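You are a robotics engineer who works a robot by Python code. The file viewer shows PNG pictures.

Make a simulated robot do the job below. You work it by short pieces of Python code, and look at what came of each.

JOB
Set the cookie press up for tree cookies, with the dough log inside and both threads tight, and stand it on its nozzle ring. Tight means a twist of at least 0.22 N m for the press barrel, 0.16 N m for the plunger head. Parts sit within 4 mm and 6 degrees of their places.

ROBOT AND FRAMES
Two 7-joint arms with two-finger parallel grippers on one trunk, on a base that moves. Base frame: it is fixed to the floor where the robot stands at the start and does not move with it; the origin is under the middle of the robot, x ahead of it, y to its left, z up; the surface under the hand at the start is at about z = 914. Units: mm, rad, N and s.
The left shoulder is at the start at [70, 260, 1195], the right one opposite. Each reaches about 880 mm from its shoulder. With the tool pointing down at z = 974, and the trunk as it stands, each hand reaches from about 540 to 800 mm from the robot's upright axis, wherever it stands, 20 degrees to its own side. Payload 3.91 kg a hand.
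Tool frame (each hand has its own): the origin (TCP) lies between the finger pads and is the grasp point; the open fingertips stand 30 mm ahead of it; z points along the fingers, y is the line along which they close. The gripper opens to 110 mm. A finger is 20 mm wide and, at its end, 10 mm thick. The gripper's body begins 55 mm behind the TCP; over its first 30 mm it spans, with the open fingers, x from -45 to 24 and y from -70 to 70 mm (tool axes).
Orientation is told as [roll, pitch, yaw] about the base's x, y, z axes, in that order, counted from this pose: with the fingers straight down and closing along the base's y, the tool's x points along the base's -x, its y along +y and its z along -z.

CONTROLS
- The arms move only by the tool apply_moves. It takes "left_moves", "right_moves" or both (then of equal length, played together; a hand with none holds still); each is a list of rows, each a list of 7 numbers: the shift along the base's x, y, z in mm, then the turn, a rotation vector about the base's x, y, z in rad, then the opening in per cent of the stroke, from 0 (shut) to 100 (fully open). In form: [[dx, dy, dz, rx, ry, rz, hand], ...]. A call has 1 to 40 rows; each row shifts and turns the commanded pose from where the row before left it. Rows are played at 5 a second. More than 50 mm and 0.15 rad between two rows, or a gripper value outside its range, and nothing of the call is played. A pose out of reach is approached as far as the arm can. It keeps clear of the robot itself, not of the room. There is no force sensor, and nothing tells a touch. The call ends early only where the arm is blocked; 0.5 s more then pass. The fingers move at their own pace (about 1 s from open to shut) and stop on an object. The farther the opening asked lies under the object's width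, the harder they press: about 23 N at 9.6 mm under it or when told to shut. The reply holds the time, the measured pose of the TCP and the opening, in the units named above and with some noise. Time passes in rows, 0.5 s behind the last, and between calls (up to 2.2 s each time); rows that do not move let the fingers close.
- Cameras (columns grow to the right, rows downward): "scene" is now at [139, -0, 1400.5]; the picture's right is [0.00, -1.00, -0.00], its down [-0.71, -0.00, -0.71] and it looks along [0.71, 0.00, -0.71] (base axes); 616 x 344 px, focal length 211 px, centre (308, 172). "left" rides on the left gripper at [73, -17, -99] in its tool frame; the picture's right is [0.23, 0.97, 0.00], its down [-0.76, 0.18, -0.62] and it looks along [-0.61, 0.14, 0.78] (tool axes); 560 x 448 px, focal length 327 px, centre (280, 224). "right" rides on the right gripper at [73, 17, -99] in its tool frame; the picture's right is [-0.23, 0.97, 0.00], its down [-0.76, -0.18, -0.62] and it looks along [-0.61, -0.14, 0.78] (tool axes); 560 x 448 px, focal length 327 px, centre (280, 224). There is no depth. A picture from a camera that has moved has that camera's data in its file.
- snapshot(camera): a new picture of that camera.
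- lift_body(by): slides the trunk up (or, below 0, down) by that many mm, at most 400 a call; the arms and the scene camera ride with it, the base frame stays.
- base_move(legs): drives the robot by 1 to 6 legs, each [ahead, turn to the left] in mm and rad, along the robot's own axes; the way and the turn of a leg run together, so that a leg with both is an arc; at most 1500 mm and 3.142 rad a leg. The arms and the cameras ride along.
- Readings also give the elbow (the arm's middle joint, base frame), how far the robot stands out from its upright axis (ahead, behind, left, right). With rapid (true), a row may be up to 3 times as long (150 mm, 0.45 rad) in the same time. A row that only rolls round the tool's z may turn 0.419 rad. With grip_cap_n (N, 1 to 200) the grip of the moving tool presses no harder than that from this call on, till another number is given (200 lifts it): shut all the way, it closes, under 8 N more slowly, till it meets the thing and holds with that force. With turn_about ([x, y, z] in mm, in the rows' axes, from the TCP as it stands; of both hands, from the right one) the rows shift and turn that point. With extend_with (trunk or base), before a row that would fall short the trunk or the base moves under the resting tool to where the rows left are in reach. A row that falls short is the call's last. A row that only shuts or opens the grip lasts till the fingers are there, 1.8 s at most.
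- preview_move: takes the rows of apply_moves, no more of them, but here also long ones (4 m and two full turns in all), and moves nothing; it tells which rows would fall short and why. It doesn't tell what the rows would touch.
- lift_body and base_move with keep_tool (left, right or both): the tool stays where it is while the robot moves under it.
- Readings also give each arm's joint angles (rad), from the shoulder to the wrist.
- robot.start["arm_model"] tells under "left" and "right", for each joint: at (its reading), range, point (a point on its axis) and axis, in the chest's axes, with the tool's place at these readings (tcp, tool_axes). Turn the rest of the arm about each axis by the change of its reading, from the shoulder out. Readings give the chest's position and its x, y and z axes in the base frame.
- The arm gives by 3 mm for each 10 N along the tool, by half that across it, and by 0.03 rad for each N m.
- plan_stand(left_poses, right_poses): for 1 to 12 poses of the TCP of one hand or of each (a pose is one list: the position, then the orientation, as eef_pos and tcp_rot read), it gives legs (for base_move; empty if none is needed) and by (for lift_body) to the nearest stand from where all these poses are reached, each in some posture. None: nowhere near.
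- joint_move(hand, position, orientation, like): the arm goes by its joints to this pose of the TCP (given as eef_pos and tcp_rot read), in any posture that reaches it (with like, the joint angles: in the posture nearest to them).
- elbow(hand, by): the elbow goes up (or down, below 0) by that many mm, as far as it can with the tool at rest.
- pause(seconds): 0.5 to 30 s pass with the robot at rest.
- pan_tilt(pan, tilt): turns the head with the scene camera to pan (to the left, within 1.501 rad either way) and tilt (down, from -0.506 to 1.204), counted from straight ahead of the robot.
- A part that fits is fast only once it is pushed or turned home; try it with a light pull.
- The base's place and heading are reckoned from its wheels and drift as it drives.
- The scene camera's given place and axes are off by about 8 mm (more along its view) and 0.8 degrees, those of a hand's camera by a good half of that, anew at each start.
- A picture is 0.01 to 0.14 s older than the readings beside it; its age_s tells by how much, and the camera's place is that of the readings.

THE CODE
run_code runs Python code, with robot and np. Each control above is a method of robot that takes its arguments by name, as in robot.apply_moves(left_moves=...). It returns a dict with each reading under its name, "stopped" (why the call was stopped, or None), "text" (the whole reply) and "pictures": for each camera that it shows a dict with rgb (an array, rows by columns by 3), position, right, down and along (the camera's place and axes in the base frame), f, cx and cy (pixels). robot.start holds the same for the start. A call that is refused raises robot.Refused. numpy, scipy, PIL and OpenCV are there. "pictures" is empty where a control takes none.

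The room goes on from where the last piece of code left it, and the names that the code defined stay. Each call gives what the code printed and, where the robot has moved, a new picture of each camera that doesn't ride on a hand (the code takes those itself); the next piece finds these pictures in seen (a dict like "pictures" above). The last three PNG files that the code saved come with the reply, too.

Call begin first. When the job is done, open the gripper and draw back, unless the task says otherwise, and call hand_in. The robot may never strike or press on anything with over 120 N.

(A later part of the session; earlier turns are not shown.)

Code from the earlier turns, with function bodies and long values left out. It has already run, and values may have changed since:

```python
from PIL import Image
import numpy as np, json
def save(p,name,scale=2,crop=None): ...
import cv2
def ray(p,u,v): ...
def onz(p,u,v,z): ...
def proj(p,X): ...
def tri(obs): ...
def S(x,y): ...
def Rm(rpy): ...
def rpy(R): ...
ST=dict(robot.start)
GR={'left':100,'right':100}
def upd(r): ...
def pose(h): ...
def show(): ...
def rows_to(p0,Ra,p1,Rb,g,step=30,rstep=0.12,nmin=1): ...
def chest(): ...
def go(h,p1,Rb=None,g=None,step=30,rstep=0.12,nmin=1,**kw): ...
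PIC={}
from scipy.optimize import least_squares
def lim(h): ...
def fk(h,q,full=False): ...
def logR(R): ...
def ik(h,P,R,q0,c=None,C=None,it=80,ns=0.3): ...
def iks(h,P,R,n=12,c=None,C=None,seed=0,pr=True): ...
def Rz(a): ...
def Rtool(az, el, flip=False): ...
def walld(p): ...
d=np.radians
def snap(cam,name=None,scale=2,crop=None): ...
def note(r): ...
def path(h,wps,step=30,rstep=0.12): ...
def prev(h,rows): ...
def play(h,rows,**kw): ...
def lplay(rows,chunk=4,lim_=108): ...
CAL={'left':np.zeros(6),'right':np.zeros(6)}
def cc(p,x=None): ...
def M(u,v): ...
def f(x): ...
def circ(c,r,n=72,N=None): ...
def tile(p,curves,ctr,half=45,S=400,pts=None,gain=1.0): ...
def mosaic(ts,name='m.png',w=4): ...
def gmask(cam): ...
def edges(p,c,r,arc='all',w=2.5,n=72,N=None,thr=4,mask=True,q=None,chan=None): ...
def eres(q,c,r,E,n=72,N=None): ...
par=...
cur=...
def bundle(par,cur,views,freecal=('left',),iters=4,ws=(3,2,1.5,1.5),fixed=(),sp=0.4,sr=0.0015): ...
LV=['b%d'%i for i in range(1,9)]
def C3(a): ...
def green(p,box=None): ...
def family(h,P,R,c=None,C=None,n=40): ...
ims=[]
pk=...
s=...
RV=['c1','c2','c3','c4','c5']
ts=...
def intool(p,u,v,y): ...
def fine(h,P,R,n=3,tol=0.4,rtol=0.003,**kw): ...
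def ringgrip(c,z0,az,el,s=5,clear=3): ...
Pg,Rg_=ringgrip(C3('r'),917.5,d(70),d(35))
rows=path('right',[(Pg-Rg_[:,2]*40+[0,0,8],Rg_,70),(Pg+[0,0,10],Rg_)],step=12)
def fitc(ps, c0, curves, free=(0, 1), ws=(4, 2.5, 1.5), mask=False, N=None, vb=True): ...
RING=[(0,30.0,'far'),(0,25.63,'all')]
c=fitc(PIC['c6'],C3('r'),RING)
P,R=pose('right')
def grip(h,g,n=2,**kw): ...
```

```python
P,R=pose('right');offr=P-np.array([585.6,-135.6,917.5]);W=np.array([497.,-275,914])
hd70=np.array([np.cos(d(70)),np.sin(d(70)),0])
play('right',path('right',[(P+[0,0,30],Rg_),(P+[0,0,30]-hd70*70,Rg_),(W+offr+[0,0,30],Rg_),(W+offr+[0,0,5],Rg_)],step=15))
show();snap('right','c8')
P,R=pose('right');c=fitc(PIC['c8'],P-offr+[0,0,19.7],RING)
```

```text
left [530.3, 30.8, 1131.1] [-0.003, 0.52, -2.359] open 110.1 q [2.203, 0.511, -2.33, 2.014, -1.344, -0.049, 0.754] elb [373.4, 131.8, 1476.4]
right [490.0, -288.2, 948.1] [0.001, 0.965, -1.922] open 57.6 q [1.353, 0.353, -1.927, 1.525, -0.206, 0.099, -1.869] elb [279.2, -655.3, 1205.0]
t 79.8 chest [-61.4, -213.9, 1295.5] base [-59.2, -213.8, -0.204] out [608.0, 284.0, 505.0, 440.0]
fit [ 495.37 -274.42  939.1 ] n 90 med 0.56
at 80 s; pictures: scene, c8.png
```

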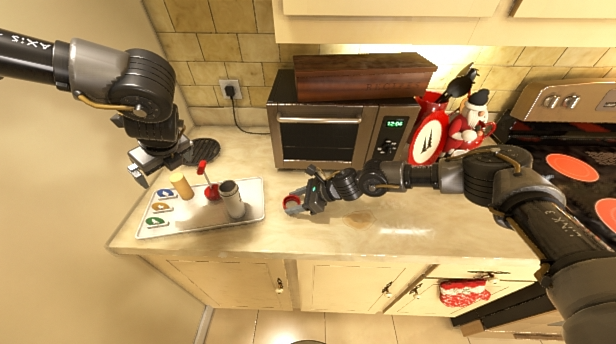

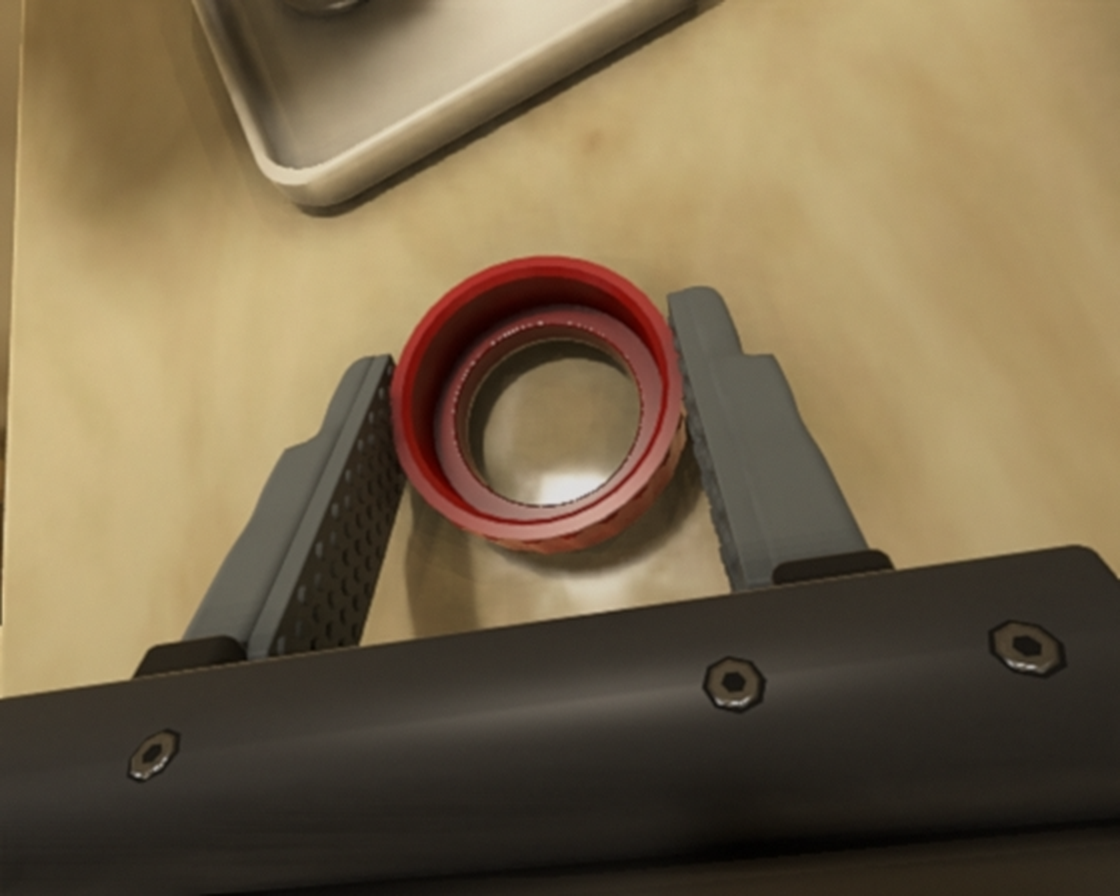

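```python
def step(h,dp=(0,0,0),dr=(0,0,0),n=1,pr=True,**kw):
    r=upd(robot.apply_moves(**{h+'_moves':[list(np.array(dp)/n)+list(np.array(dr)/n)+[GR[h]]]*n},**kw));note(r)
    if pr: print(h,ST[h+'_eef_pos'],ST[h+'_tcp_rot'],ST[h+'_opening'])
    return r
for i in range(5): step('right',(0,0,-1.5))
```

```text
right [491.0, -287.3, 947.0] [0.001, 0.962, -1.921] 57.6
right [491.4, -288.2, 945.6] [-0.001, 0.962, -1.921] 57.6
right [491.4, -287.3, 943.9] [-0.001, 0.962, -1.921] 57.6
right [491.3, -286.8, 941.4] [-0.001, 0.962, -1.921] 57.6
right [491.3, -286.8, 941.4] [0.001, 0.962, -1.921] 57.6
at 82 s; pictures: scene
```

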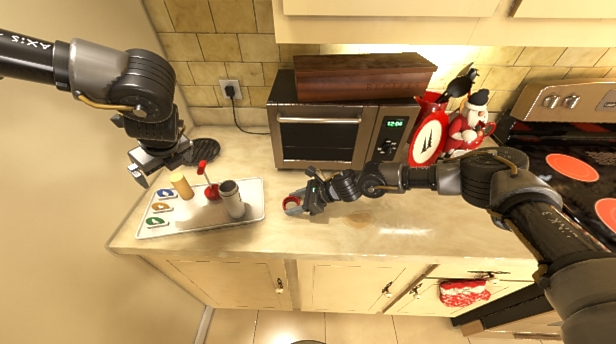

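```python
snap('right','c9',0)
grip('right',70);snap('right','c10',0)
P,R=pose('right')
play('right',path('right',[(P+[0,0,25]-hd70*30,Rg_)],step=12));snap('right','c11',0)
play('right',path('right',[(P+[0,0,40]-hd70*110,Rtool(d(70),d(20)))],step=20));snap('right','c12',0)
for n in('c9','c10','c11','c12'): fitc(PIC[n],[496,-274,933],RING)
RW=fitc([PIC[n] for n in('c10','c11','c12')],[496,-274,933],RING,free=(0,1,2))
mosaic([tile(PIC[n],[circ(RW,30,36),circ(RW,25.6,36)],RW,90) for n in('c9','c10','c11','c12')]);show()
```

```text
right opening 76.7 [490.3, -287.6, 940.8]
fit [ 496.22 -272.96  933.  ] n 90 med 0.48
fit [ 496.53 -273.58  933.  ] n 87 med 0.55
fit [ 496.32 -273.5   933.  ] n 113 med 0.36
fit [ 498.68 -272.96  933.  ] n 110 med 0.24
fit [ 496.48 -276.36  936.57] n 258 med 0.49
left [531.5, 31.0, 1131.3] [-0.003, 0.52, -2.357] open 110.1 q [2.203, 0.513, -2.33, 2.014, -1.344, -0.049, 0.754] elb [376.7, 129.3, 1478.6]
right [453.3, -390.5, 981.6] [-0.003, 1.221, -1.924] open 76.7 q [1.267, 0.682, -1.873, 1.674, -0.014, 0.314, -2.016] elb [198.8, -754.3, 1193.1]
t 85.5 chest [-61.2, -213.4, 1295.5] base [-59.2, -213.8, -0.204] out [598.0, 284.0, 506.0, 553.0]
at 86 s; pictures: scene, m.png
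```

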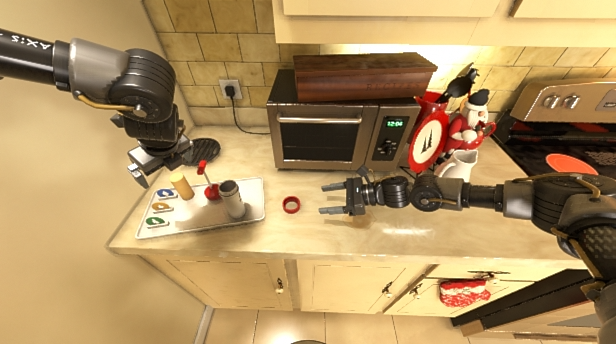

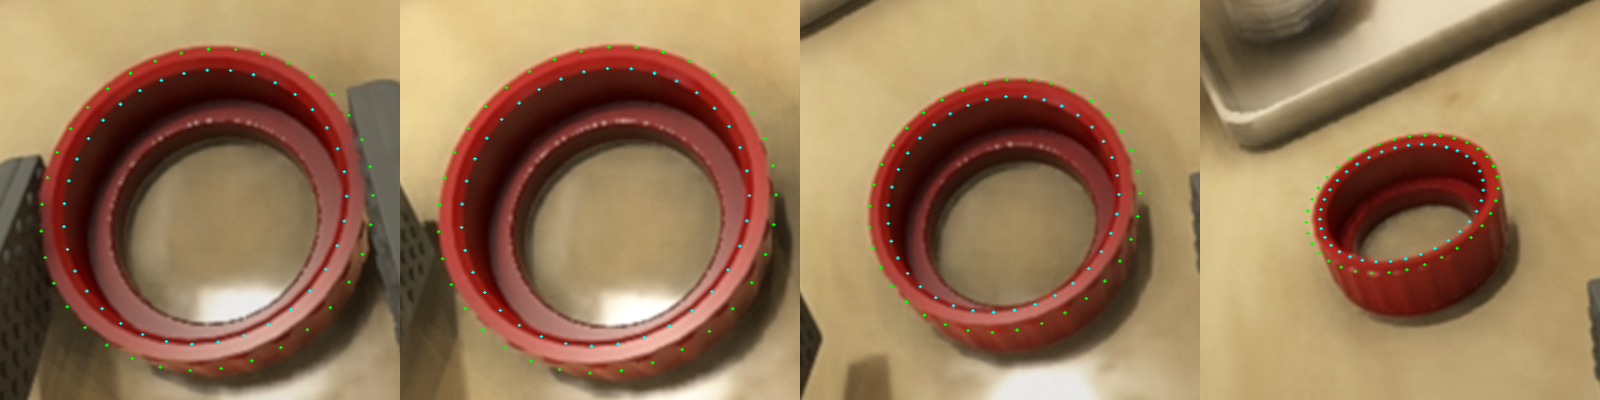

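```python
nC=np.array([np.cos(d(-13.9)),np.sin(d(-13.9))]);tC=np.array([-nC[1],nC[0]])
def sbox(P,lo,hi):
    Q=np.stack([P[:,:2]@nC,P[:,:2]@tC,P[:,2]],1);e=np.maximum(np.array(lo)-Q,Q-np.array(hi))
    return np.linalg.norm(np.maximum(e,0),axis=1)+np.minimum(e.max(1),0)
def scyl(P,c,r,z0,z1):
    e=np.stack([np.linalg.norm(P[:,:2]-np.array(c[:2]),axis=1)-r,np.maximum(z0-P[:,2],P[:,2]-z1)],1)
    return np.linalg.norm(np.maximum(e,0),axis=1)+np.minimum(e.max(1),0)
CYL={'barrel':([509.5,-97.4],29,914,1048),'plunger':([597,-20],36,914,1070),'log':([611.8,73.4],22,914,1017)}
def spheres(h,q,opening=110,c=None,C=None):
    if c is None: c,C=chest()
    P,R,pts,axs=fk(h,q,True);P=C@P+c;R=C@R;pts=pts@C.T+c
    S=[];N=[]
    def seg(a,b,r,n,nm):
        for t in np.linspace(0,1,n): S.append(list(a+(b-a)*t)+[r]);N.append(nm)
    seg(pts[1],pts[3],62,7,'upper');seg(pts[3],pts[3],85,1,'elbow');seg(pts[3],pts[4],55,5,'fore');seg(pts[4],pts[5],62,2,'wrist');seg(pts[5],P-R[:,2]*125,48,3,'flange')
    T=lambda x,y,z:P+R@np.array([x,y,z])
    for x in(-30,9):
        for z in(-70,-100): seg(T(x,-55,z),T(x,55,z),17,5,'body')
    seg(T(80,-17 if h=='left' else 17,-112),T(40,0,-130),28,2,'cam')
    for s_ in(-1,1): seg(T(0,s_*(opening/2+6),21),T(0,s_*(opening/2+9),-50),10,5,'finger')
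    return np.array(S),N
def clear(h,q,opening=110,other=True,c=None,C=None):
    S,N=spheres(h,q,opening,c,C);P=S[:,:3];r=S[:,3]
    D={'wall':walld(P),'counter':sbox(P,[378,-2000,0],[1100,400,914]),'oven':sbox(P,[682,-530,914],[1100,-60,1260]),'cab':sbox(P,[690,-2000,1330],[1100,-60,2200]),'decor':sbox(P,[570,-900,914],[1100,-530,1300])}
    for k,v in CYL.items(): D[k]=scyl(P,*v)
    if other:
        o='right' if h=='left' else 'left';S2,_=spheres(o,ST[o+'_joint angles'],ST[o+'_opening'])
        D['arm']=(np.linalg.norm(P[:,None]-S2[None,:,:3],axis=2)-S2[None,:,3]).min(1)
    return {k:(int((v-r).min()),N[int(np.argmin(v-r))]) for k,v in D.items()}
def pathclear(h,qs,opening=110,n=12):
    best={}
    for a,b in zip(qs[:-1],qs[1:]):
        for t in np.linspace(0,1,n):
            for k,v in clear(h,np.array(a)+(np.array(b)-np.array(a))*t,opening).items():
                if k not in best or v[0]<best[k][0]: best[k]=v
    return best
def wfk(h,q):
    c,C=chest();P,R=fk(h,q);return C@P+c,C@R
G=np.array([503.,143,942]);Rp=Rtool(0,d(25))
qg,e,m=ik('left',G-26*Rp[:,2],Rp,[-0.15,0.15,0.63,2.16,-0.69,-0.81,-2.58],ns=0.02);print(qg,e,m,clear('left',qg,64))
qp,e,m=ik('left',[470,120,1040],Rp,qg,ns=0.02);print(qp,e,m,clear('left',qp,64))
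q0=np.array(ST['left_joint angles']);print(clear('left',q0))
print(pathclear('left',[q0,qp]))
for t in np.linspace(0,1,9): P,R=wfk('left',q0+(qp-q0)*t);print(P.round(),R[:,2].round(2))
```

```text
[-0.201  0.167  0.599  2.173 -0.639 -0.788 -2.573] 4.284897000739204e-07 0.3404503676237649 {'wall': (65, 'body'), 'counter': (20, 'finger'), 'oven': (349, 'finger'), 'cab': (494, 'cam'), 'decor': (709, 'upper'), 'barrel': (159, 'body'), 'plunger': (113, 'finger'), 'log': (85, 'finger'), 'arm': (396, 'upper')}
[-0.192  0.551  0.434  2.423 -0.824 -1.036 -1.913] 1.1866104831486024e-06 0.09042836733410287 {'wall': (36, 'elbow'), 'counter': (107, 'finger'), 'oven': (332, 'finger'), 'cab': (438, 'body'), 'decor': (699, 'body'), 'barrel': (141, 'finger'), 'plunger': (102, 'finger'), 'log': (92, 'finger'), 'arm': (396, 'upper')}
{'wall': (71, 'elbow'), 'counter': (189, 'finger'), 'oven': (190, 'body'), 'cab': (206, 'wrist'), 'decor': (531, 'wrist'), 'barrel': (101, 'finger'), 'plunger': (33, 'finger'), 'log': (104, 'finger'), 'arm': (355, 'body')}
{'wall': (36, 'elbow'), 'counter': (79, 'finger'), 'oven': (126, 'finger'), 'cab': (199, 'wrist'), 'decor': (301, 'finger'), 'barrel': (-1, 'finger'), 'plunger': (19, 'finger'), 'log': (53, 'finger'), 'arm': (82, 'finger')}
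[ 532.   32. 1132.] [ 0.35  0.35 -0.87]
[ 495.  -97. 1064.] [ 0.31  0.01 -0.95]
[ 444. -203. 1043.] [ 0.22 -0.34 -0.91]
[ 412. -270. 1061.] [ 0.17 -0.63 -0.76]
[ 416. -288. 1094.] [ 0.24 -0.8  -0.55]
[ 452. -251. 1112.] [ 0.43 -0.82 -0.37]
[ 491. -162. 1102.] [ 0.67 -0.67 -0.31]
[ 504.  -32. 1069.] [ 0.86 -0.38 -0.34]
[ 470.  120. 1040.] [ 0.91 -0.   -0.42]
at 86 s; pictures: none, as the robot has not moved
```

```python
upd(robot.lift_body(by=100));show()
qg,e,m=ik('left',G-26*Rp[:,2],Rp,[-0.15,0.15,0.63,2.16,-0.69,-0.81,-2.58],ns=0.02);print(qg,e,m,clear('left',qg,64))
q0=np.array(ST['left_joint angles'])
for Pp in ([470,110,1040],[470,60,1100],[500,30,1150]):
    qp,e,m=ik('left',Pp,Rp,qg,ns=0.02);print(Pp,qp,e,m,clear('left',qp,64))
    print('   ',pathclear('left',[q0,qp],n=30))
    print('   ',[wfk('left',q0+(qp-q0)*t)[0].round().tolist() for t in np.linspace(0,1,7)])
```

```text
left [531.8, 30.5, 1231.5] [-0.005, 0.52, -2.359] open 110.1 q [2.208, 0.513, -2.325, 2.011, -1.349, -0.042, 0.75] elb [372.9, 132.6, 1573.4]
right [455.6, -391.0, 1081.9] [-0.006, 1.22, -1.928] open 76.7 q [1.288, 0.679, -1.902, 1.679, 0.005, 0.312, -1.998] elb [202.2, -754.0, 1295.6]
t 87.3 chest [-61.8, -214.6, 1391.2] base [-59.2, -213.8, -0.204] out [599.0, 284.0, 505.0, 553.0]
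[-0.264  0.128  0.476  1.908 -0.353 -0.518 -2.843] 3.9240012820257114e-07 0.1591270893952461 {'wall': (65, 'body'), 'counter': (20, 'finger'), 'oven': (349, 'finger'), 'cab': (494, 'cam'), 'decor': (713, 'upper'), 'barrel': (159, 'body'), 'plunger': (113, 'finger'), 'log': (85, 'finger'), 'arm': (396, 'upper')}
[470, 110, 1040] [-0.272  0.181  0.411  2.205 -0.367 -0.807 -2.686] 8.448302614331039e-07 0.3078081713034777 {'wall': (99, 'body'), 'counter': (107, 'finger'), 'oven': (324, 'finger'), 'cab': (431, 'body'), 'decor': (689, 'body'), 'barrel': (131, 'finger'), 'plunger': (95, 'finger'), 'log': (91, 'finger'), 'arm': (385, 'body')}
    {'wall': (73, 'elbow'), 'counter': (107, 'finger'), 'oven': (74, 'finger'), 'cab': (144, 'cam'), 'decor': (238, 'finger'), 'barrel': (42, 'finger'), 'plunger': (17, 'finger'), 'log': (61, 'finger'), 'arm': (37, 'finger')}
    [[532.0, 31.0, 1231.0], [465.0, -175.0, 1143.0], [378.0, -328.0, 1158.0], [371.0, -385.0, 1234.0], [457.0, -323.0, 1260.0], [532.0, -144.0, 1174.0], [470.0, 110.0, 1040.0]]
[470, 60, 1100] [-0.158  0.106  0.355  2.38  -0.401 -1.081 -2.699] 0.0010552983996997977 0.13288823655872672 {'wall': (147, 'body'), 'counter': (167, 'finger'), 'oven': (281, 'finger'), 'cab': (369, 'body'), 'decor': (639, 'body'), 'barrel': (91, 'finger'), 'plunger': (72, 'finger'), 'log': (117, 'finger'), 'arm': (336, 'body')}
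    {'wall': (73, 'elbow'), 'counter': (122, 'elbow'), 'oven': (91, 'finger'), 'cab': (122, 'finger'), 'decor': (240, 'finger'), 'barrel': (62, 'finger'), 'plunger': (66, 'finger'), 'log': (111, 'finger'), 'arm': (48, 'finger')}
    [[532.0, 31.0, 1231.0], [466.0, -177.0, 1149.0], [371.0, -333.0, 1170.0], [352.0, -393.0, 1259.0], [430.0, -335.0, 1307.0], [512.0, -170.0, 1238.0], [470.0, 60.0, 1100.0]]
[500, 30, 1150] [ 0.039  0.12   0.288  2.406 -0.49  -1.304 -2.61 ] 0.0001158413492716698 0.10764695841658911 {'wall': (170, 'body'), 'counter': (217, 'finger'), 'oven': (239, 'finger'), 'cab': (307, 'finger'), 'decor': (609, 'body'), 'barrel': (101, 'finger'), 'plunger': (73, 'finger'), 'log': (132, 'finger'), 'arm': (314, 'body')}
    {'wall': (73, 'elbow'), 'counter': (121, 'elbow'), 'oven': (86, 'finger'), 'cab': (98, 'finger'), 'decor': (231, 'finger'), 'barrel': (75, 'finger'), 'plunger': (73, 'finger'), 'log': (133, 'finger'), 'arm': (58, 'finger')}
    [[532.0, 31.0, 1231.0], [480.0, -172.0, 1163.0], [397.0, -327.0, 1186.0], [375.0, -387.0, 1275.0], [442.0, -334.0, 1332.0], [522.0, -180.0, 1282.0], [500.0, 30.0, 1150.0]]
at 87 s; pictures: scene
```

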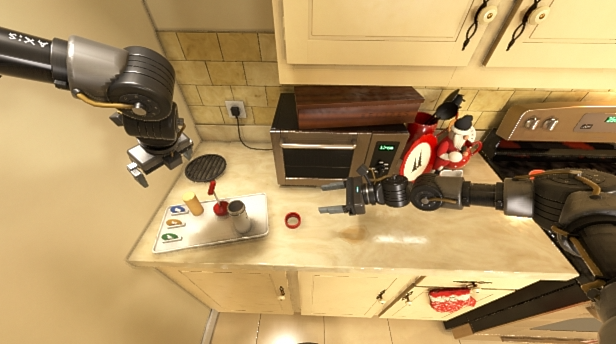

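```python
def clearv(h,q,opening,S2):
    S,N=spheres(h,q,opening);P=S[:,:3];r=S[:,3]
    D=[walld(P),sbox(P,[378,-2000,0],[1100,400,914]),sbox(P,[682,-900,914],[1100,-60,1260]),sbox(P,[690,-2000,1330],[1100,-60,2200])]
    D+=[scyl(P,*v) for v in CYL.values()]
    D.append((np.linalg.norm(P[:,None]-S2[None,:,:3],axis=2)-S2[None,:,3]).min(1))
    c,C=chest();D.append(np.where(np.array([n not in('upper',) for n in N]),np.linalg.norm(P[:,:2]-c[:2],axis=1)-170,999))
    return np.array([(v-r).min() for v in D])
def plan(h,qa,qb,n=7,want=90,opening=110,ctr=None,nfev=25):
    o='right' if h=='left' else 'left';S2,_=spheres(o,ST[o+'_joint angles'],ST[o+'_opening']);L=lim(h)
    Q=np.array([qa+(qb-qa)*t for t in np.linspace(0,1,n+2)])
    Pa,Pb=wfk(h,qa)[0],wfk(h,qb)[0]
    def cost(q,t):
        P=wfk(h,q)[0];ref=(Pa+(Pb-Pa)*t) if ctr is None else (1-t)**2*Pa+2*t*(1-t)*np.array(ctr)+t*t*Pb
        return np.concatenate([np.maximum(0,want-clearv(h,q,opening,S2))/30,(P-ref)/250])
    def f(x):
        Q[1:-1]=x.reshape(n,7)
        return np.concatenate([cost(Q[i],i/(n+1)) for i in range(1,n+1)]+[np.diff(Q,axis=0).ravel()])
    m=len(cost(qa,0));from scipy.sparse import lil_matrix
    sp=lil_matrix((n*m+(n+1)*7,n*7))
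    for i in range(n):
        sp[i*m:(i+1)*m,i*7:(i+1)*7]=1
        for j in range(7): sp[n*m+i*7+j,i*7+j]=1;sp[n*m+(i+1)*7+j,i*7+j]=1
    lo=np.tile(L[:,0]+0.15,n);hi=np.tile(L[:,1]-0.15,n)
    s=least_squares(f,np.clip(Q[1:-1].ravel(),lo+1e-3,hi-1e-3),bounds=(lo,hi),jac_sparsity=sp,max_nfev=nfev);Q[1:-1]=s.x.reshape(n,7)
    for q in Q: P,R=wfk(h,q);print(q.round(2),P.round(),R[:,2].round(2),clearv(h,q,opening,S2).round())
    print(pathclear(h,Q,opening,5));return Q.copy()
qp,e,m=ik('left',[470,70,1090],Rp,qg,ns=0.02)
Q=plan('left',q0,qp,ctr=[480,-250,1300])
```

```text
[ 2.21  0.51 -2.33  2.01 -1.35 -0.04  0.75] [ 532.   31. 1231.] [ 0.35  0.35 -0.87] [ 73. 289. 192. 198. 177. 133. 195. 356. 293.]
[ 2.06  0.48 -2.09  2.05 -1.31 -0.25  0.33] [ 538.  -79. 1216.] [ 0.5   0.1  -0.86] [ 89. 274. 112. 150. 144. 120. 195. 265. 263.]
[ 1.8   0.49 -1.74  2.06 -1.29 -0.48 -0.08] [ 528. -183. 1206.] [ 0.55 -0.23 -0.8 ] [ 88. 261. 105. 111. 130. 130. 242. 167. 251.]
[ 1.37  0.49 -1.25  2.1  -1.31 -0.74 -0.5 ] [ 501. -258. 1203.] [ 0.55 -0.52 -0.66] [ 87. 253.  90. 126. 152. 191. 269. 117. 231.]
[ 0.84  0.46 -0.67  2.19 -1.19 -0.96 -0.93] [ 503. -247. 1213.] [ 0.64 -0.64 -0.43] [ 88. 185.  89. 152. 139. 178. 199. 133. 221.]
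[ 0.46  0.44 -0.25  2.3  -1.   -1.03 -1.39] [ 519. -160. 1206.] [ 0.79 -0.53 -0.32] [ 89. 151. 123. 167. 117. 118. 229. 202. 226.]
[ 0.2   0.42  0.    2.36 -0.81 -1.03 -1.84] [ 516.  -77. 1189.] [ 0.88 -0.38 -0.29] [ 90. 189. 146. 201. 122.  90. 170. 247. 192.]
[ 0.    0.32  0.22  2.36 -0.6  -1.02 -2.28] [ 512.    8. 1157.] [ 0.93 -0.19 -0.31] [120. 214. 199. 266. 100.  89. 127. 306. 143.]
[-0.19  0.13  0.36  2.35 -0.4  -1.03 -2.68] [ 470.   70. 1090.] [ 0.91 -0.   -0.42] [122. 157. 270. 369.  76.  67. 120. 345.  68.]
{'wall': (73, 'elbow'), 'counter': (149, 'elbow'), 'oven': (89, 'finger'), 'cab': (111, 'cam'), 'decor': (311, 'finger'), 'barrel': (70, 'finger'), 'plunger': (59, 'finger'), 'log': (111, 'finger'), 'arm': (103, 'finger')}
at 87 s; pictures: none, as the robot has not moved
```

```python
def runQ(h,Q,tol=0.3):
    for q in Q[1:]:
        P,R=wfk(h,q)
        try: r=upd(robot.joint_move(hand=h,position=list(P),orientation=list(rpy(R)),like=list(q)))
        except robot.Refused as e: print('refused',e);return False
        qa=np.array(ST[h+'_joint angles']);print(ST[h+'_eef_pos'],qa,'dq',np.abs(qa-q).max().round(2),'wall',walld(ST[h+'_elbow']).round(),ST['clock'])
        if r['stopped'] or np.abs(qa-q).max()>tol: return False
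    return True
runQ('left',Q);show();snap('left','d1')
```

```text
[538.0, -79.1, 1216.0] [ 2.044  0.476 -2.075  2.04  -1.316 -0.253  0.33 ] dq 0.01 wall [175.] 88.4
[526.4, -182.0, 1208.9] [ 1.84   0.48  -1.799  2.061 -1.25  -0.466 -0.073] dq 0.06 wall [174.] 89.6
[500.7, -258.0, 1205.2] [ 1.426  0.506 -1.356  2.105 -1.21  -0.735 -0.496] dq 0.11 wall [166.] 91.0
[501.3, -245.0, 1217.5] [ 1.148  0.648 -1.178  2.208 -0.799 -0.923 -0.833] dq 0.51 wall [118.] 92.2
left [501.3, -245.0, 1217.5] [0.728, 0.945, -3.095] open 110.1 q [1.148, 0.648, -1.178, 2.208, -0.799, -0.923, -0.833] elb [390.3, 168.3, 1273.1]
right [453.0, -390.5, 1081.5] [-0.005, 1.22, -1.928] open 76.7 q [1.276, 0.677, -1.895, 1.672, 0.003, 0.314, -2.007] elb [198.6, -752.3, 1298.0]
t 92.2 chest [-62.3, -213.9, 1396.5] base [-59.2, -213.8, -0.204] out [609.0, 284.0, 541.0, 553.0]
at 92 s; pictures: scene, d1.png
```

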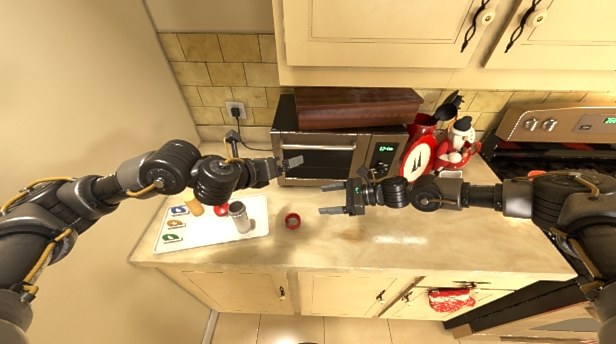

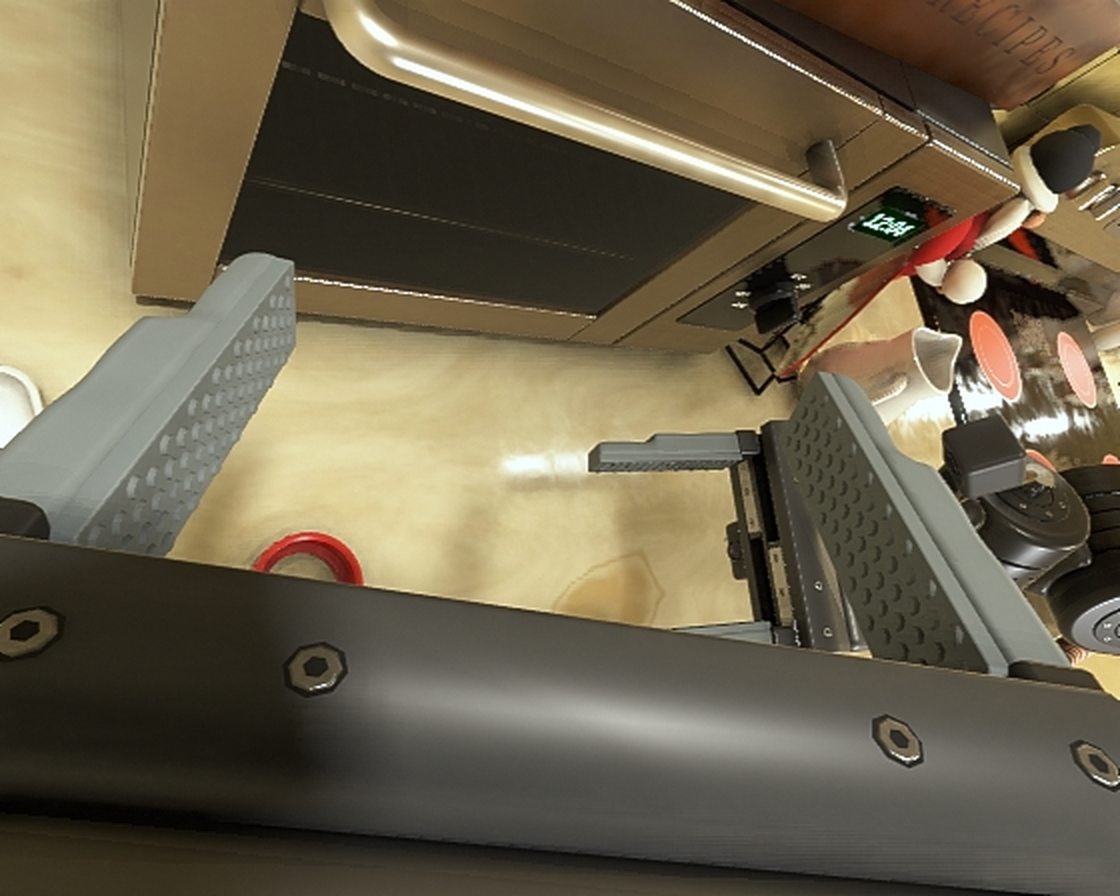

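```python
def selfmotion(h,q,sgn,n=25,ds=0.12):
    P,R=wfk(h,q);out=[];q=np.array(q,float);prevn=None
    for i in range(n):
        p,r,pts,axs=fk(h,q,True);J=np.vstack([np.cross(axs,p-pts).T/300,axs.T]);nv=np.linalg.svd(J)[2][-1]
        if prevn is None:
            if (fk(h,q+nv*.01,True)[2][3][2]-pts[3][2])*sgn<0: nv=-nv
        elif nv@prevn<0: nv=-nv
        prevn=nv;q,e,m=ik(h,P,R,q+nv*ds,ns=0,it=10)
        if e>1 or m<0.02: break
        out.append(q.copy())
    return out
c,C=chest()
for q in selfmotion('left',ST['left_joint angles'],-1,24)[::2]:
    el=C@fk('left',q,True)[2][3]+c;print(q.round(2),el.round(),walld(el).round(),clear('left',q)['barrel'],clear('left',q)['counter'])
```

```text
[ 1.09  0.63 -1.09  2.21 -0.86 -0.93 -0.84] [ 386.  163. 1261.] [123.] (145, 'body') (262, 'finger')
[ 0.99  0.58 -0.93  2.2  -0.99 -0.94 -0.87] [ 377.  151. 1231.] [137.] (145, 'body') (235, 'elbow')
[ 0.9   0.51 -0.77  2.2  -1.12 -0.95 -0.89] [ 367.  133. 1202.] [157.] (145, 'body') (207, 'elbow')
[ 0.82  0.43 -0.61  2.2  -1.26 -0.96 -0.91] [ 355.  111. 1175.] [182.] (145, 'body') (182, 'elbow')
[ 0.75  0.34 -0.46  2.19 -1.41 -0.98 -0.94] [ 344.   83. 1152.] [212.] (145, 'body') (161, 'elbow')
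at 92 s; pictures: none, as the robot has not moved
```

```python
r=upd(robot.elbow(hand='left',by=-100));print(ST['left_joint angles'],ST['left_elbow'],walld(ST['left_elbow']))
def lplay(rows,chunk=3,lim_=112,vb=True):
    for i in range(0,len(rows),chunk):
        r=upd(robot.apply_moves(left_moves=rows[i:i+chunk]));note(r)
        w=walld(ST['left_elbow'])[0]
        if vb: print(ST['left_eef_pos'],ST['left_joint angles'],ST['left_elbow'],round(w))
        if r['stopped'] or 'out of reach' in r['text']: return False
        if w<lim_: print('elbow near wall',w);return False
    return True
ok=lplay(path('left',[wfk('left',Q[5])],step=15,rstep=0.06))
if ok: ok=lplay(path('left',[wfk('left',Q[6])],step=15,rstep=0.06))
```

```text
[0.824, 0.44, -0.62, 2.199, -1.251, -0.956, -0.913] [354.2, 114.9, 1174.9] [177.772]
[511.0, -199.5, 1215.2] [0.726, 0.553, -0.585, 2.271, -1.058, -1.009, -1.047] [330.2, 158.4, 1162.3] 141
[518.6, -159.1, 1213.8] [0.536, 0.583, -0.436, 2.302, -0.829, -1.028, -1.33] [284.7, 179.9, 1128.7] 130
[518.4, -119.4, 1199.9] [0.372, 0.585, -0.316, 2.332, -0.674, -1.049, -1.616] [242.2, 191.3, 1105.3] 129
[517.5, -74.2, 1189.2] [0.204, 0.567, -0.171, 2.349, -0.534, -1.016, -1.897] [195.3, 202.1, 1081.9] 129
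at 98 s; pictures: scene
```

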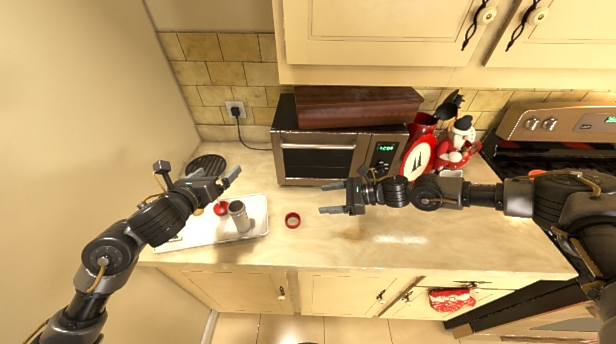

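```python
r=upd(robot.elbow(hand='left',by=-35));print(ST['left_joint angles'],ST['left_elbow'],walld(ST['left_elbow']))
ok=lplay(path('left',[wfk('left',Q[7])],step=15,rstep=0.06))
if ok: ok=lplay(path('left',[([470,80,1080],Rp)],step=15,rstep=0.06))
snap('left','d2')
```

```text
[0.19, 0.311, 0.108, 2.347, -0.904, -1.004, -1.899] [177.8, 123.8, 1047.2] [209.126]
[514.0, -34.2, 1176.0] [0.106, 0.286, 0.204, 2.367, -0.838, -1.035, -2.056] [148.8, 122.9, 1037.4] 217
[510.1, 8.0, 1162.0] [0.035, 0.211, 0.323, 2.367, -0.756, -1.035, -2.269] [117.1, 105.3, 1028.8] 241
[494.9, 32.1, 1130.5] [-0.051, 0.12, 0.408, 2.358, -0.689, -1.012, -2.456] [80.5, 81.4, 1021.0] 272
[477.9, 59.8, 1101.8] [-0.112, 0.059, 0.483, 2.34, -0.656, -0.99, -2.573] [50.3, 65.8, 1017.3] 295
[471.4, 80.0, 1079.0] [-0.143, 0.005, 0.534, 2.309, -0.602, -0.963, -2.697] [35.8, 49.8, 1016.2] 313
at 104 s; pictures: scene, d2.png
```

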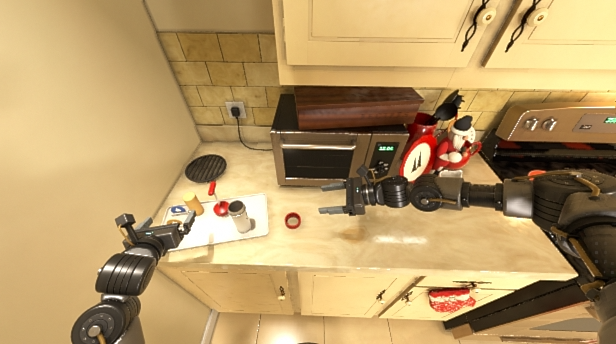

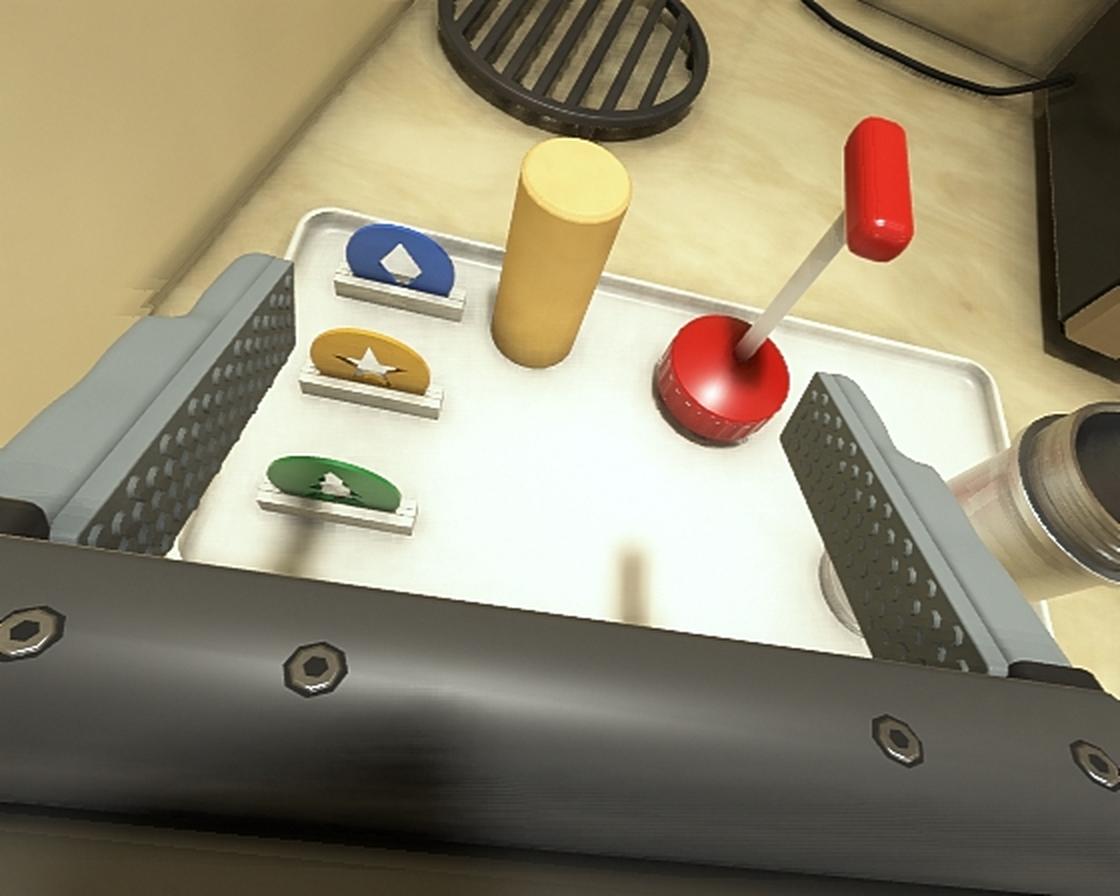

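```python
ok=lplay(path('left',[([455,125,1020],Rp,62)],step=15,rstep=0.06));snap('left','d3',0)
if ok: ok=lplay(path('left',[([440,141,980],Rp)],step=15,rstep=0.06));upd(robot.pause(seconds=0.5));snap('left','d4')
print(clear('left',ST['left_joint angles'],68))
```

```text
[463.0, 101.1, 1049.6] [-0.199, 0.002, 0.578, 2.241, -0.578, -0.843, -2.742] [14.5, 53.8, 1015.3] 314
[455.9, 125.0, 1021.8] [-0.241, 0.014, 0.628, 2.168, -0.588, -0.726, -2.752] [0.2, 63.8, 1020.8] 308
[441.7, 138.4, 993.2] [-0.288, 0.003, 0.648, 2.098, -0.565, -0.623, -2.803] [-18.7, 59.8, 1022.2] 316
[438.8, 140.0, 981.8] [-0.297, -0.002, 0.649, 2.068, -0.553, -0.588, -2.826] [-24.4, 61.2, 1027.6] 316
{'wall': (77, 'body'), 'counter': (48, 'finger'), 'oven': (363, 'finger'), 'cab': (498, 'cam'), 'decor': (714, 'upper'), 'barrel': (164, 'finger'), 'plunger': (137, 'finger'), 'log': (123, 'finger'), 'arm': (396, 'upper')}
at 108 s; pictures: scene, d4.png
```

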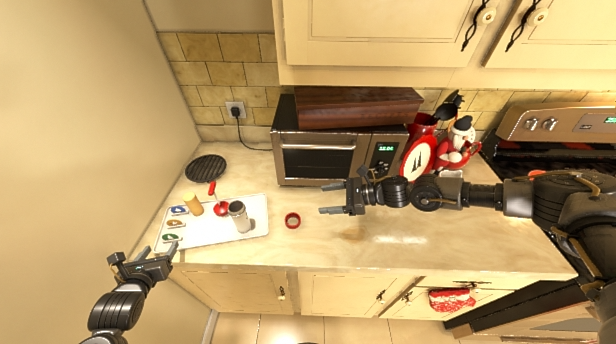

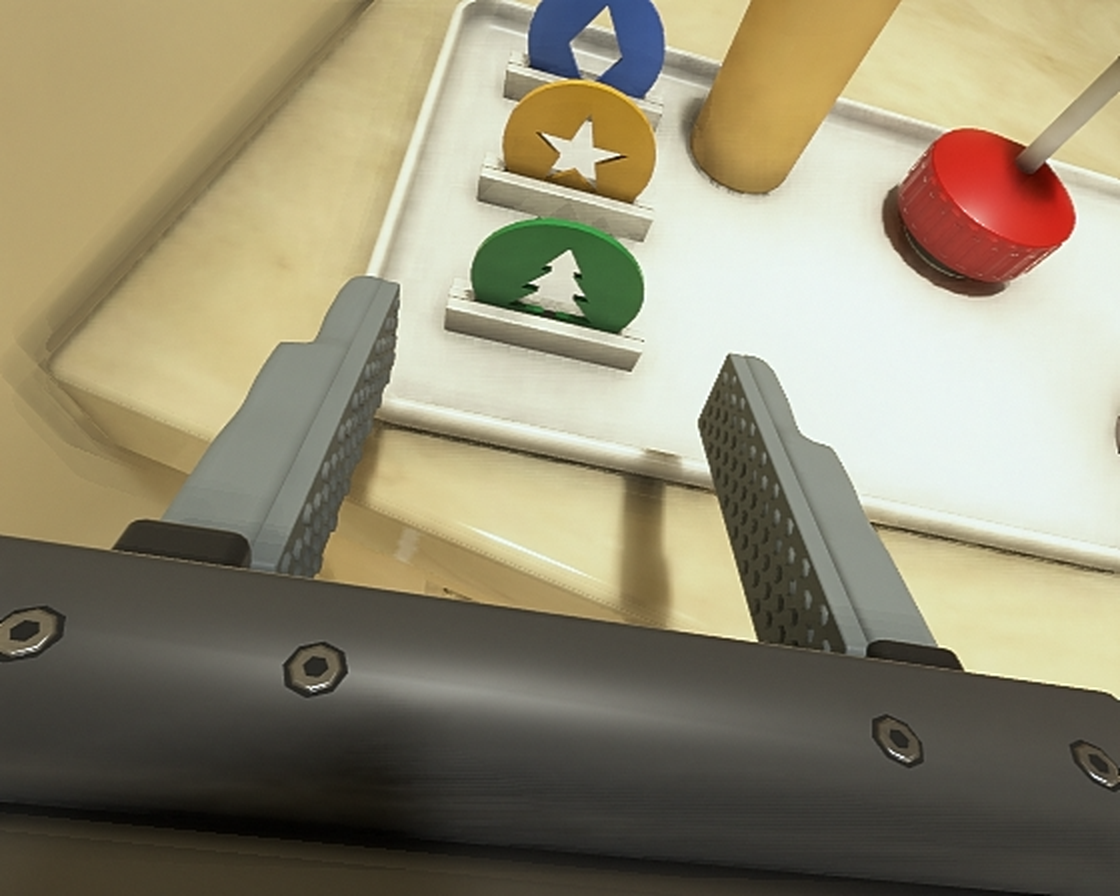

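```python
from scipy.spatial import ConvexHull
def gsil(p,uv0,rad=70,thr=0.08):
    g=green(p);m=(g>thr).astype(np.uint8);yy,xx=np.mgrid[:m.shape[0],:m.shape[1]]
    m[(xx/4-uv0[0])**2+(yy/4-uv0[1])**2>rad**2]=0
    n,lab,st,ce=cv2.connectedComponentsWithStats(m);keep=[i for i in range(1,n) if st[i,4]>max(150,0.1*st[1:,4].max())];m=np.isin(lab,keep).astype(np.uint8)
    cs,_=cv2.findContours(m,cv2.RETR_EXTERNAL,cv2.CHAIN_APPROX_NONE);P=np.vstack([c[:,0] for c in cs]).astype(float)
    H=ConvexHull(P);dist=(P@H.equations[:,:2].T+H.equations[:,2]).max(1);P=P[dist>-2][::4]
    return (P+0.5)/4
def hulld(uvs,pts):
    H=ConvexHull(uvs);return (pts@H.equations[:,:2].T+H.equations[:,2]).max(1)
def discpts(c,N,r,t,n=120): N=np.array(N)/np.linalg.norm(N);return np.vstack([circ(c+N*t/2,r,n,N),circ(c-N*t/2,r,n,N)])
vs=['b2','b4','b5','b8','d2','d3','d4'];SI={v:gsil(PIC[v],proj(cc(PIC[v]),G)[0]) for v in vs}
def f(x,sel=None):
    N=np.array([1,x[3],x[4]]);r=[]
    for j,v in enumerate(vs):
        o=x[7+3*j:10+3*j];r.append(hulld(proj(cc(PIC[v]),discpts(x[:3]+o,N,x[5],x[6])),SI[v]));r.append(o/0.6)
    return np.concatenate(r)
x=np.array([503,143,942,0,0.1,24,3]+[0]*21,float)
for fs in(2,0.7,0.4): x=least_squares(f,x,loss='cauchy',f_scale=fs,x_scale=[1,1,1,.03,.03,1,1]+[1]*21).x
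print(x[:7],x[7:].reshape(-1,3).round(1));XD=x.copy()
N=np.array([1,x[3],x[4]]);N/=np.linalg.norm(N);Gc=x[:3]
mosaic([tile(PIC[v],[discpts(Gc+x[7+3*j:10+3*j],N,x[5],x[6],30)],Gc,55,400) for j,v in enumerate(vs)])
```

```text
[505.851 141.356 946.02   -0.025  -0.003  24.006   1.542] [[ -1.1   0.    0. ]
 [ -0.1  -1.2   0. ]
 [ -3.5  13.  -20.9]
 [  0.1   0.   -0. ]
 [  0.2  -2.4  -3.5]
 [ -1.1  -1.1   1.5]
 [ -3.6   0.1  -0. ]]
at 108 s; pictures: m.png
```

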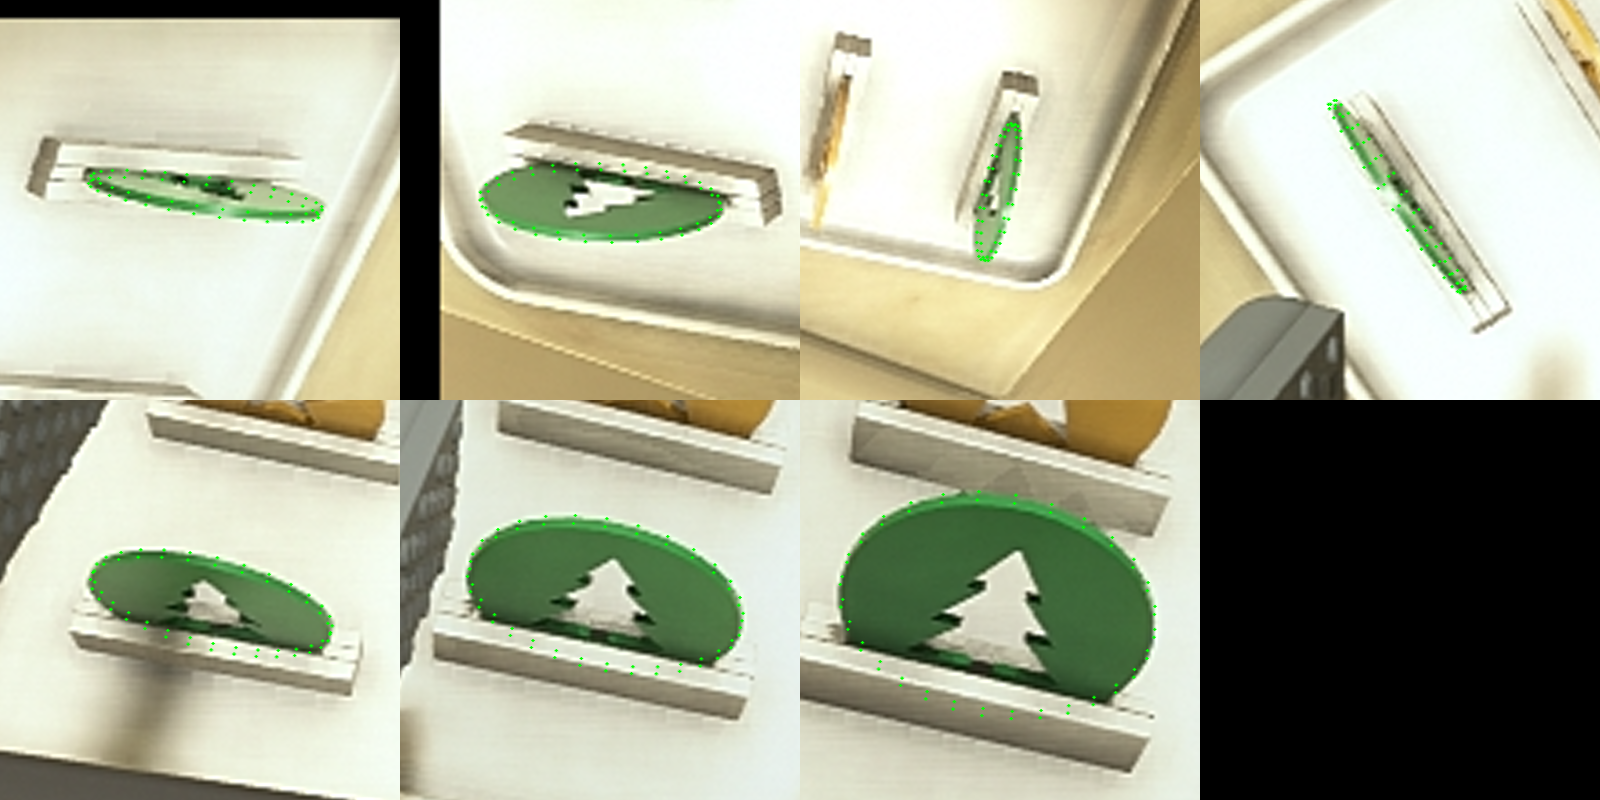

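```python
def rob(z,s): return s*np.sign(z)*np.sqrt(np.log1p((z/s)**2))
def f(x,fs):
    N=np.array([1,x[3],x[4]]);r=[]
    for j,v in enumerate(vs):
        o=x[7+3*j:10+3*j];r.append(0.5*rob(hulld(proj(cc(PIC[v]),discpts(x[:3]+o,N,x[5],x[6])),SI[v]),fs));r.append(o/0.6)
    return np.concatenate(r)
x=np.array([503,141,943,0,-0.05,24,2.5]+[0]*21,float)
for fs in(1.5,0.6,0.3): x=least_squares(f,x,args=(fs,),x_scale=[1,1,1,.03,.03,1,1]+[1]*21).x;print(x[:7])
print(x[7:].reshape(-1,3).round(1));XD=x.copy()
N=np.array([1,x[3],x[4]]);N/=np.linalg.norm(N);Gc=x[:3]
mosaic([tile(PIC[v],[discpts(Gc+x[7+3*j:10+3*j],N,x[5],x[6],30)],Gc,55,400) for j,v in enumerate(vs)])
p=cc(PIC['d4'])
for u,v in [(447,310),(636,353),(445,330),(632,371)]:
    o,dd=ray(p,u/2,v/2);print(onz(p,u/2,v/2,917.5),o+dd*(498-o[0])/dd[0])
```

```text
[505.757 140.488 944.808  -0.024   0.01   24.259   0.625]
[505.634 140.518 944.161  -0.026   0.001  24.396   1.204]
[505.566 140.652 943.927  -0.025   0.001  24.447   1.539]
[[-0.5  0.1  0. ]
 [-0.2  0.1  0.2]
 [ 0.2  0.  -0. ]
 [ 0.2  0.  -0. ]
 [ 0.1 -0.3 -0. ]
 [ 0.8 -0.4  0.6]
 [-0.7  0.4 -0.7]]
[508.063 171.694 917.5  ] [498.    170.652 930.883]
[506.857 109.813 917.5  ] [498.    113.231 929.391]
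[500.476 170.965 917.5  ] [498.    170.708 921.001]
[499.593 110.799 917.5  ] [498.    111.438 919.769]
at 108 s; pictures: m.png
```

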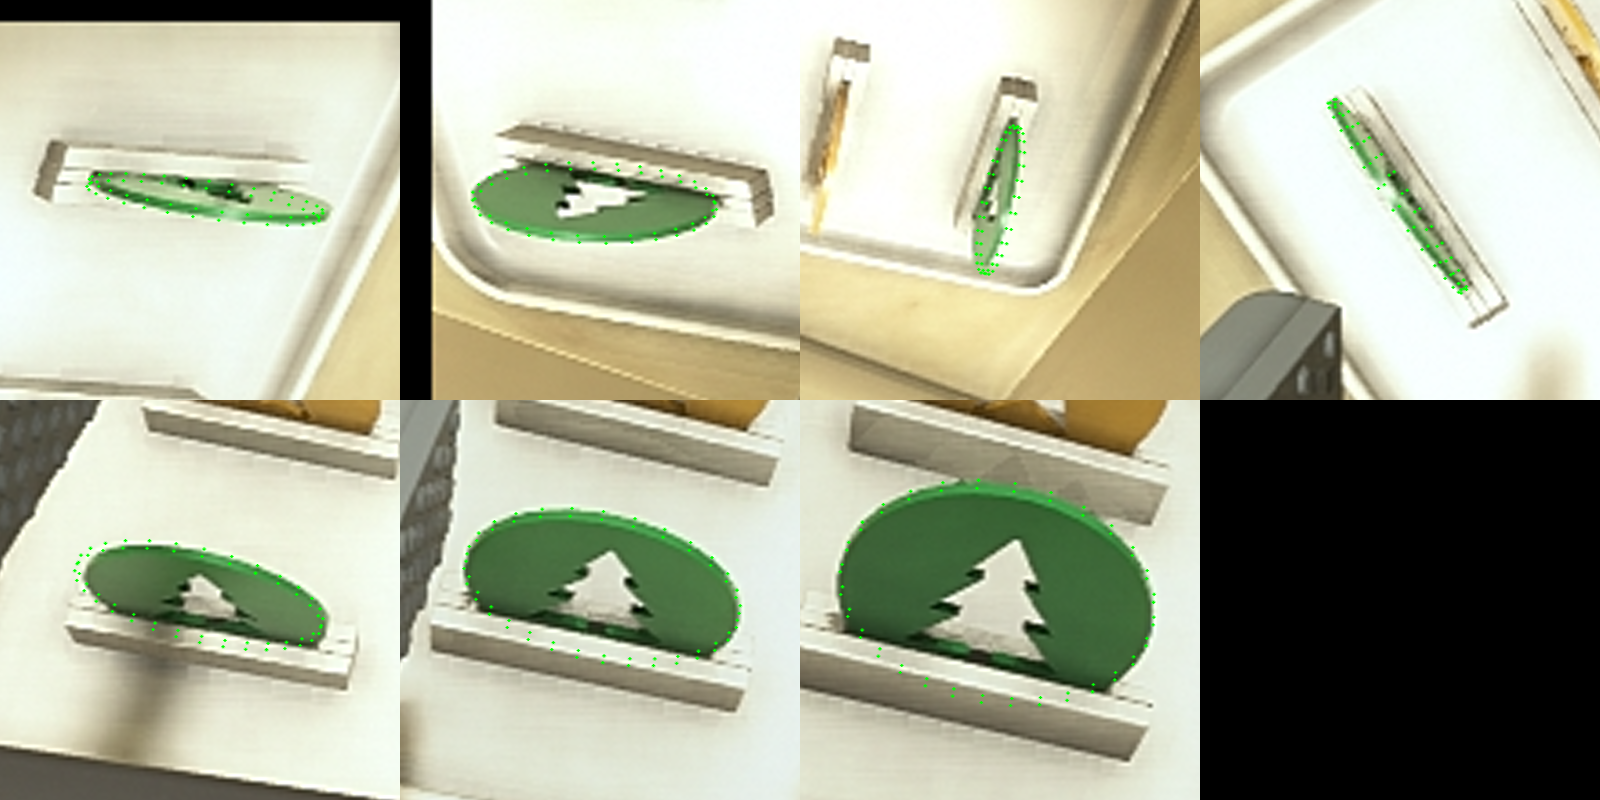

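```python
Gc=np.array([505.2,140.8,943.6]);Rp=Rtool(d(-1.4),d(24))
Pgd=Gc-Rp@np.array([0,0,23.5])
ok=lplay(path('left',[(Pgd-Rp[:,2]*25+[0,0,6],Rp),(Pgd+[0,0,3],Rp)],step=8,rstep=0.06))
upd(robot.pause(seconds=0.5));p=snap('left','d5');print(Pgd,ST['left_eef_pos'],logR(pose('left')[1]@Rp.T))
def fitdisc(p,c0,N0,freeN=False,r=24.25,t=2.0,rad=100,prior=3.0,vb=True):
    q=cc(p);S_=gsil(p,proj(q,c0)[0],rad);N0=np.array(N0)/np.linalg.norm(N0);a=np.cross(N0,p['tcp'][1][:,1]);a/=np.linalg.norm(a);b=np.cross(N0,a)
    x=np.zeros(5)
    def f(x,fs):
        N=N0+a*x[3]+b*x[4]
        return np.concatenate([0.5*rob(hulld(proj(q,discpts(c0+x[:3],N,r,t)),S_),fs),x[:3]/prior,x[3:]/(0.2 if freeN else 0.005)])
    for fs in(2,0.7,0.3): x=least_squares(f,x,args=(fs,),x_scale=[1,1,1,.03,.03]).x
    N=N0+a*x[3]+b*x[4];N/=np.linalg.norm(N);c=c0+x[:3];P,R=p['tcp']
    if vb: print('disc',c.round(2),N.round(3),'in tool',(R.T@(c-P)).round(2),(R.T@N).round(3))
    return c,N
c,N=fitdisc(p,Gc,[1,-0.025,0]);c2,N2=fitdisc(p,Gc,[1,-0.025,0],True)
mosaic([tile(p,[discpts(c,N,24.25,2,40)],c,90,700),tile(p,[discpts(c2,N2,24.25,2,40)],c,90,700)])
```

```text
[455.9, 141.5, 970.9] [-0.258, 0.014, 0.646, 1.986, -0.557, -0.532, -2.859] [-8.6, 66.8, 1024.0] 307
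[472.2, 142.0, 961.0] [-0.225, 0.03, 0.632, 1.92, -0.538, -0.504, -2.897] [5.2, 66.8, 1021.4] 304
[484.6, 142.0, 955.3] [-0.201, 0.049, 0.604, 1.871, -0.504, -0.494, -2.911] [16.0, 73.7, 1020.1] 295
[483.738 141.325 953.158] [484.5, 142.2, 955.4] [ 0.003 -0.    -0.005]
disc [505.97 140.35 943.23] [ 1.    -0.025 -0.   ] in tool [-2.37  1.25 24.6 ] [ 0.406 -0.005  0.914]
disc [505.93 140.37 943.21] [ 1.    -0.022 -0.003] in tool [-2.4   1.24 24.58] [ 0.404 -0.007  0.915]
at 112 s; pictures: scene, d5.png, m.png
```

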